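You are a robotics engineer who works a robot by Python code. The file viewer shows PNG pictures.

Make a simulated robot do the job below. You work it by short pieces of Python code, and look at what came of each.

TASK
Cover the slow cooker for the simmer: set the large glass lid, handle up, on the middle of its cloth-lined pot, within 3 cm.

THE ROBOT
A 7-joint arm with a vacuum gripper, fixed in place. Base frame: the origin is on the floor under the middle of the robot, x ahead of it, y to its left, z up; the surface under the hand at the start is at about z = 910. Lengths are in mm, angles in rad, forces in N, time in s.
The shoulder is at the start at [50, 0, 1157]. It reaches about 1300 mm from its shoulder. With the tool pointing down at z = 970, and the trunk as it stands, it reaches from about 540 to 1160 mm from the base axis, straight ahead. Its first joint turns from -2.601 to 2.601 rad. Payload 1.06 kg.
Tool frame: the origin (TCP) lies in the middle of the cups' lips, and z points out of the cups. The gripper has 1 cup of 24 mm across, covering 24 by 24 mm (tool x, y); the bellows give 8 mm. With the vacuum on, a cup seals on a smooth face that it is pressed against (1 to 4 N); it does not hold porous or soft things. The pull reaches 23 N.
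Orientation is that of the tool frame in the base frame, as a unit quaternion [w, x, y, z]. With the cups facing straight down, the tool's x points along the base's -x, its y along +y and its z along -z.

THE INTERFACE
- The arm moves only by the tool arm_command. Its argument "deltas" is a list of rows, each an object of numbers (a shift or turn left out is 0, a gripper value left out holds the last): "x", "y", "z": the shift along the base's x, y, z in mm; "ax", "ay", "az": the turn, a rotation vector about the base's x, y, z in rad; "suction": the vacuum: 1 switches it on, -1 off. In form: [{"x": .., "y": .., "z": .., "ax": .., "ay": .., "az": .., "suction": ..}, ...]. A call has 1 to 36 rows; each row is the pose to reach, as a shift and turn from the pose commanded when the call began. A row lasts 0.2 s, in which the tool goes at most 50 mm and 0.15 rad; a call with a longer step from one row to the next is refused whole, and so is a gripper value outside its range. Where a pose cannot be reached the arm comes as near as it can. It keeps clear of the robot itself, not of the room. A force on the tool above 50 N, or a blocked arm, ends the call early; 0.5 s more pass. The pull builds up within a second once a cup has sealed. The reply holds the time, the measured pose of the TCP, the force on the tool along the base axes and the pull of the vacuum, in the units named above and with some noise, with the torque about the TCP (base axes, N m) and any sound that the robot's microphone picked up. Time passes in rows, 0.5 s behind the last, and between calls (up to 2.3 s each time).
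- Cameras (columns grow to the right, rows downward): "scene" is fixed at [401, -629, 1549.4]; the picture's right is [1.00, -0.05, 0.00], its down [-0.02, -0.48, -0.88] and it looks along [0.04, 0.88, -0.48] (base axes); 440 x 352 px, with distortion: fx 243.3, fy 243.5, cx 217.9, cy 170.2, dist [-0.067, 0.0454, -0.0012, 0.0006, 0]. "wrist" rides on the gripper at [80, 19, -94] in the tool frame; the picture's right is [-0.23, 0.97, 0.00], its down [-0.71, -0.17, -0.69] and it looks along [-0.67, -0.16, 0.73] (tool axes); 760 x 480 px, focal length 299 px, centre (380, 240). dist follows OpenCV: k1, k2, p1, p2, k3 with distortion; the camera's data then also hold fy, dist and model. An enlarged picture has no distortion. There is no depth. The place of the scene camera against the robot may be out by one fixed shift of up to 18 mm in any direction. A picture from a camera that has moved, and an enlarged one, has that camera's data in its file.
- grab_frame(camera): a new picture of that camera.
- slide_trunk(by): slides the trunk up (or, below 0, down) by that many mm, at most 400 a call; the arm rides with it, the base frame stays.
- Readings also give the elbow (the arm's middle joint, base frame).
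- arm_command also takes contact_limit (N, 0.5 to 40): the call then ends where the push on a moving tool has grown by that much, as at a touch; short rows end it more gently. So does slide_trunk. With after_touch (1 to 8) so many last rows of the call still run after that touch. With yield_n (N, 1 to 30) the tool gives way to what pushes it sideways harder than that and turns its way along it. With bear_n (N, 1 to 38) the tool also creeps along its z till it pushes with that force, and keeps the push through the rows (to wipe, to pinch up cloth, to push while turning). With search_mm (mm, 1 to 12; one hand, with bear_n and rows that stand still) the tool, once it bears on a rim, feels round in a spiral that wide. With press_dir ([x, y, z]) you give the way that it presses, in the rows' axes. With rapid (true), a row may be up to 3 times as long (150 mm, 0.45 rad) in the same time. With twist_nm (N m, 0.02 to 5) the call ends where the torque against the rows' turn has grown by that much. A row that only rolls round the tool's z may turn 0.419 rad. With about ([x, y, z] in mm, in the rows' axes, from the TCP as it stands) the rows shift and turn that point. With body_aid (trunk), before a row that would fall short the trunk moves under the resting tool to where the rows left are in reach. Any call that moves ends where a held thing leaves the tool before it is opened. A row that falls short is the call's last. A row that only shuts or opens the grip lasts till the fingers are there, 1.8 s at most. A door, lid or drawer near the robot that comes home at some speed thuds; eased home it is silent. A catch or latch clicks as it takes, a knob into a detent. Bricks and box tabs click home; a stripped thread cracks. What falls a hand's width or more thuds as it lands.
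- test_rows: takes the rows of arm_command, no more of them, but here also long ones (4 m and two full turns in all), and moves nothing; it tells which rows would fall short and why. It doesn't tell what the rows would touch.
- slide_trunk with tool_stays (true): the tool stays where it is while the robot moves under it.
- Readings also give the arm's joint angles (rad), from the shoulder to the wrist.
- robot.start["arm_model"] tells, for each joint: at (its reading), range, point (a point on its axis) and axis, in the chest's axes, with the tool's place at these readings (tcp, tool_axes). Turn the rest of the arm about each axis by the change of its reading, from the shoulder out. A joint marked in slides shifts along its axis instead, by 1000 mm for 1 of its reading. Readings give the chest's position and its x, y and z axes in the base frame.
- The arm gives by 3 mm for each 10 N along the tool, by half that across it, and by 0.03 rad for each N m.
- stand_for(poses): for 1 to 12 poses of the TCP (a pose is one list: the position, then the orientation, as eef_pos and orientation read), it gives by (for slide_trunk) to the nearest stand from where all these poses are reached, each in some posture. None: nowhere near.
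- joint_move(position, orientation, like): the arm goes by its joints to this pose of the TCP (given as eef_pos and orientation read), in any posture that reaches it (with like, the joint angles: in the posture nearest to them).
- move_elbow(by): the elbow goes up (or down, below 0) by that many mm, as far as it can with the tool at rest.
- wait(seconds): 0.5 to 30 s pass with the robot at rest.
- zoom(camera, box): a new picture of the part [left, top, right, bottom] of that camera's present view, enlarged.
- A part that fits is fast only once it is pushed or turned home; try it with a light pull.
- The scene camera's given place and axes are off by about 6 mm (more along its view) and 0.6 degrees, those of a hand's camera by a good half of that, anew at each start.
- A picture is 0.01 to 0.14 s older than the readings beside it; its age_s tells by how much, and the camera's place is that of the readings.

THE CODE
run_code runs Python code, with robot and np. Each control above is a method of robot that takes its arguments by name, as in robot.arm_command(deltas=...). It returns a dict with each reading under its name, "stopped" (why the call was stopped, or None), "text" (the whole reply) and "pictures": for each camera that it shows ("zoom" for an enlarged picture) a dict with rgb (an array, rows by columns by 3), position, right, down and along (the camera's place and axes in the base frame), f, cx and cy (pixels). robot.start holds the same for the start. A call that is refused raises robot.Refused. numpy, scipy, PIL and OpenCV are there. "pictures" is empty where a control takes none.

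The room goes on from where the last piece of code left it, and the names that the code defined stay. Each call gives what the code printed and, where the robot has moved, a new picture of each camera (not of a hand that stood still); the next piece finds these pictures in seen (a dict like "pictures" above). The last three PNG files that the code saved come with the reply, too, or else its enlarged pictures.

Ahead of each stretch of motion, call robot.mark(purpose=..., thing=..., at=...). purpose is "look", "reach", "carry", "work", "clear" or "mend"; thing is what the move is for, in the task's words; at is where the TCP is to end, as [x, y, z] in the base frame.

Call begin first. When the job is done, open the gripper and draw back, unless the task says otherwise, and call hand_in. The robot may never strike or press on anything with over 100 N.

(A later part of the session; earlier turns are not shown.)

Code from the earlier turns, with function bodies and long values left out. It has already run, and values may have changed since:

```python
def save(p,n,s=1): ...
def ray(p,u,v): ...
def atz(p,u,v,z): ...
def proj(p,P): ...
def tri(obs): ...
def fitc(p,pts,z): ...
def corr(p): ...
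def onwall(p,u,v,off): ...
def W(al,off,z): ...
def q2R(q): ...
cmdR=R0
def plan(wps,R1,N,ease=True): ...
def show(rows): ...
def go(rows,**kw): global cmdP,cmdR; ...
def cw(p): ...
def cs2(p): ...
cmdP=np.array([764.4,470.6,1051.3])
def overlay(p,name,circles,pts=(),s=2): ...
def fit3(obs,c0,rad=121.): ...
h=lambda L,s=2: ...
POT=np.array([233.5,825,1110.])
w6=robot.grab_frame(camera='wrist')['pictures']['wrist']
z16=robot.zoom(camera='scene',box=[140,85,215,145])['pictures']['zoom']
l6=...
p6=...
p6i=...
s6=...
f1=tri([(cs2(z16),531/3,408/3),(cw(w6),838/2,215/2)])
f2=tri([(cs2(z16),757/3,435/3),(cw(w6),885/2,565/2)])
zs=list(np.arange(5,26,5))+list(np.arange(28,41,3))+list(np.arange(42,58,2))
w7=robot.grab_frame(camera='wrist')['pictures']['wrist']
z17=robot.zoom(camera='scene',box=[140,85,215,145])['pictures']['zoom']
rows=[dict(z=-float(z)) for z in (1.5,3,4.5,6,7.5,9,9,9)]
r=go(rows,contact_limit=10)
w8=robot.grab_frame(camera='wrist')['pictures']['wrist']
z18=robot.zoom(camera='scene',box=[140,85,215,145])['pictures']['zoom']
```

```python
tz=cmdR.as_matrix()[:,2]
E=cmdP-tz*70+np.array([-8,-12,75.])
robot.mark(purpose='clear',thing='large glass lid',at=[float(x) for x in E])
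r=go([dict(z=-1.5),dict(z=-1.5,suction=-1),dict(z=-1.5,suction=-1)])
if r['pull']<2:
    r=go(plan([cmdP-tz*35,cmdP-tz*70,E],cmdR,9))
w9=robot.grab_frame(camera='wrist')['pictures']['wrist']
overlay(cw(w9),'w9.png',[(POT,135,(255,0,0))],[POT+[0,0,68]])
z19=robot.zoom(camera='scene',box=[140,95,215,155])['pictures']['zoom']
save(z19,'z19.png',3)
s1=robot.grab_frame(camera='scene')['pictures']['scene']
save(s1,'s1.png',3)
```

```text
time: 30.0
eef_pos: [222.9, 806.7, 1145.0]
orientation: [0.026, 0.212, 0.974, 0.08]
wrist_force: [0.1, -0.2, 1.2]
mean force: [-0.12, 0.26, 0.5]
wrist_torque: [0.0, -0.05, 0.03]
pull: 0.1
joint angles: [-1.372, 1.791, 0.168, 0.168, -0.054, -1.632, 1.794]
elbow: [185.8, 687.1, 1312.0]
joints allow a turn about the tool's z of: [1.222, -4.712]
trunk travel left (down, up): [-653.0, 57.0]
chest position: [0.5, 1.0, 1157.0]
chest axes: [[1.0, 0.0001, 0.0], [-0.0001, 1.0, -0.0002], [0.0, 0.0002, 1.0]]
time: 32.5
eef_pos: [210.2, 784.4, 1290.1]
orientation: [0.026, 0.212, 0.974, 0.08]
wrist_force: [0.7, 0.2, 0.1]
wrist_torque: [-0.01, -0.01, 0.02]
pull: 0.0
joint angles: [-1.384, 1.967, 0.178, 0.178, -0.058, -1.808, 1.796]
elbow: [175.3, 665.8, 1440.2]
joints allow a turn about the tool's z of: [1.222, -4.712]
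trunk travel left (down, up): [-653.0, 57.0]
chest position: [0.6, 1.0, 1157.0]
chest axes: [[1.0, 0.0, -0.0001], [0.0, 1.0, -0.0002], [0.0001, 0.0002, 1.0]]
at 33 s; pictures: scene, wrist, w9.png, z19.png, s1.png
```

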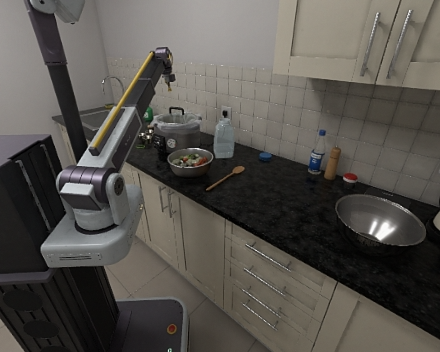

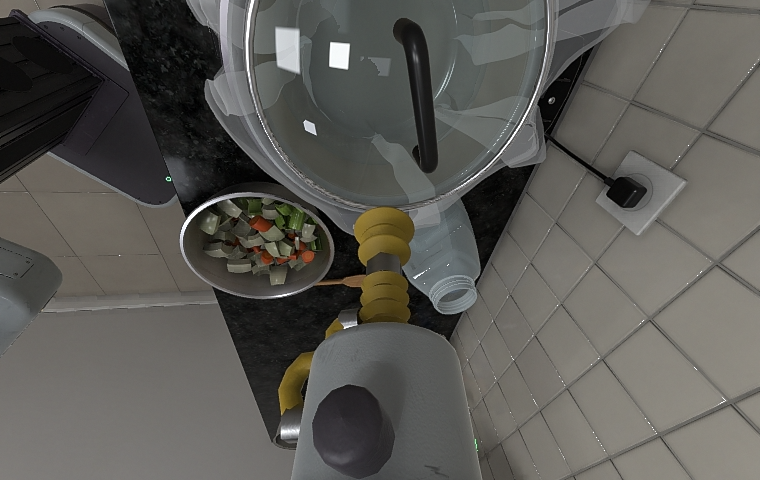

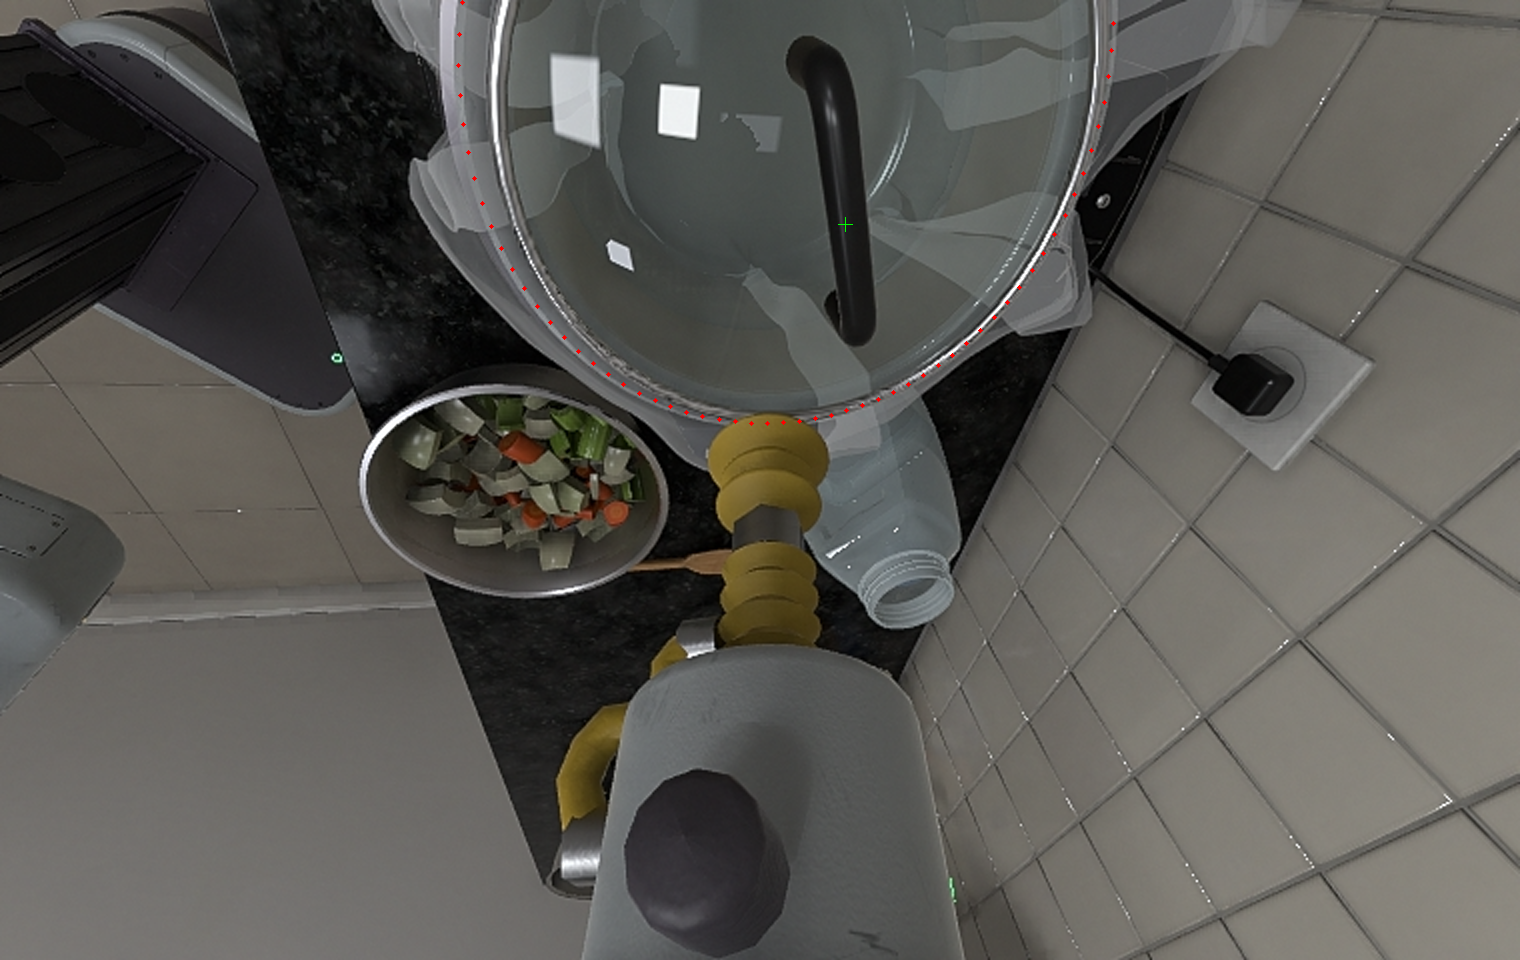

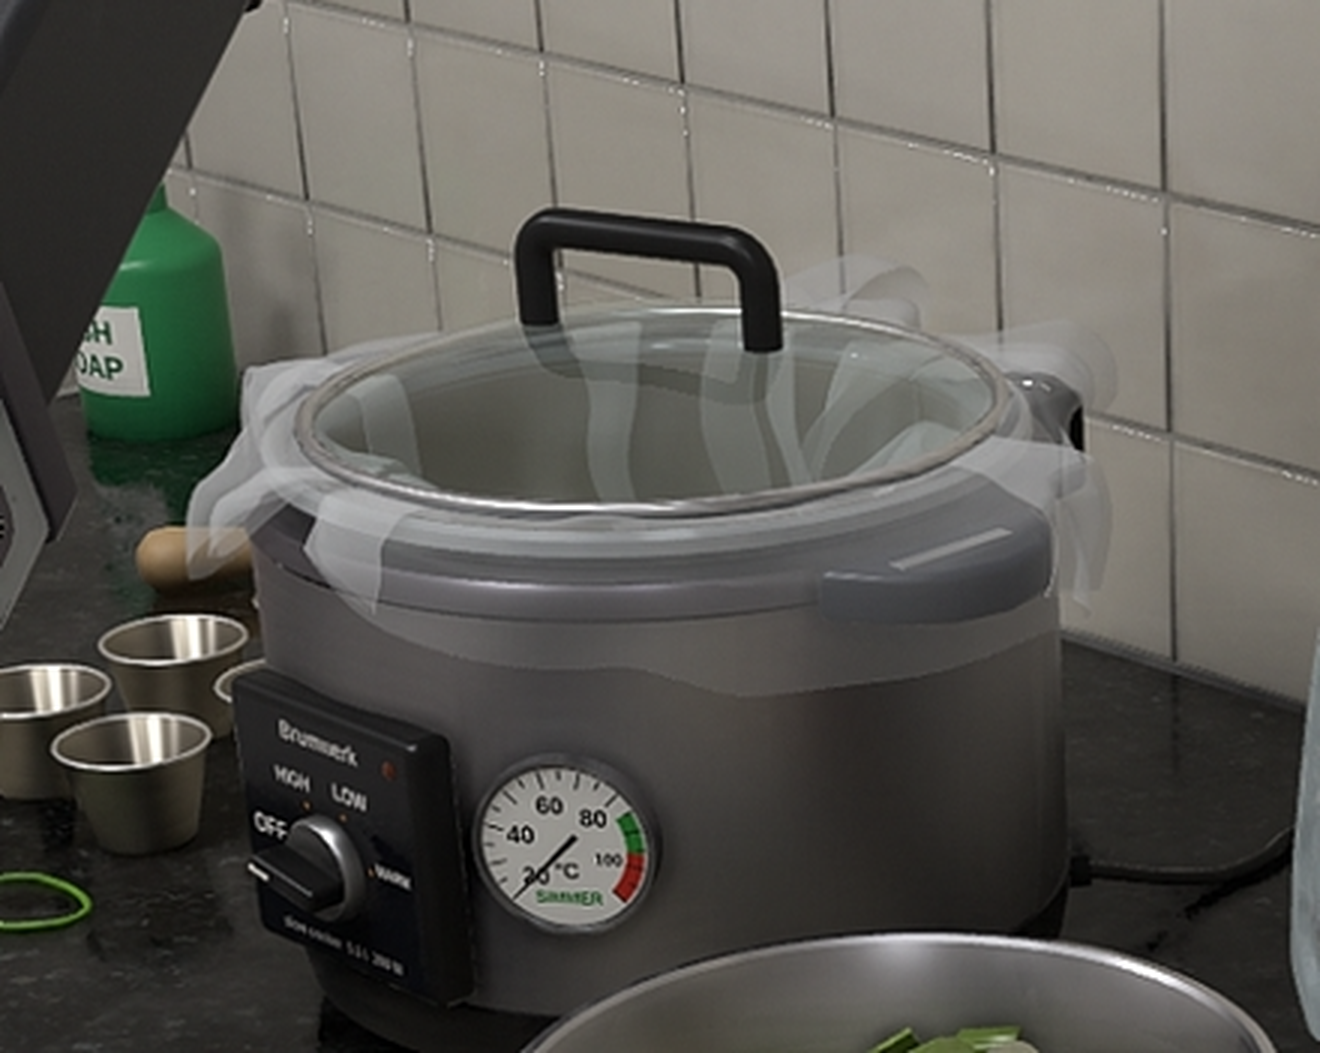

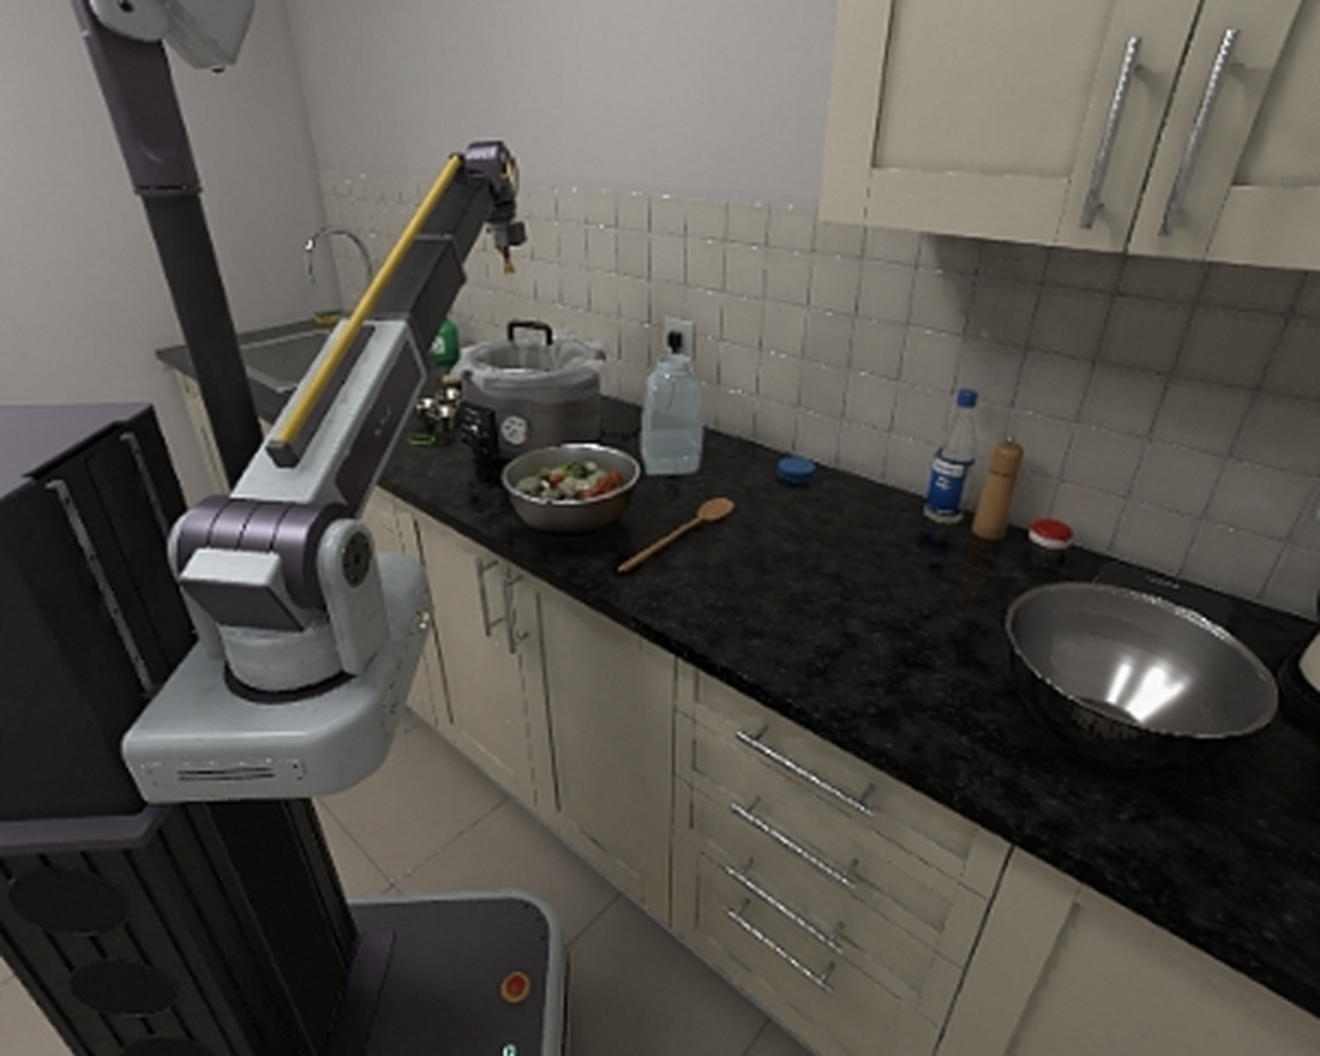

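```python
l9=h([(503,10),(497,100),(507,200),(545,290),(610,358),(690,402),(850,405),(930,370),(1000,310),(1055,230),(1090,130),(1103,20)])
s9=h([(303,428),(340,378),(420,342),(500,322),(700,310),(820,321),(920,347),(985,385),(1000,415),(960,455),(850,490),(750,504),(620,509),(500,503),(400,485),(330,457)],3)
x,e=fit3([(cs2(z19),s9),(cw(w9),l9)],[233,825,1120]);print(x,e,'offset',np.linalg.norm(x[:2]-POT[:2]))
x,e=fit3([(cw(w9),l9)],[233,825,1120]);print(x,e,'offset',np.linalg.norm(x[:2]-POT[:2]))
```

```text
[2.385810e+02 8.232950e+02 1.118307e+03 2.300000e-02 1.000000e-03] 2.89 offset 5.359438963175159
[ 2.351080e+02  8.212190e+02  1.123824e+03  8.000000e-03 -6.500000e-02] 0.64 offset 4.108725471481348
at 33 s; pictures: none, as the robot has not moved
```

Request:
hand_in()

```text
Handed in.
```

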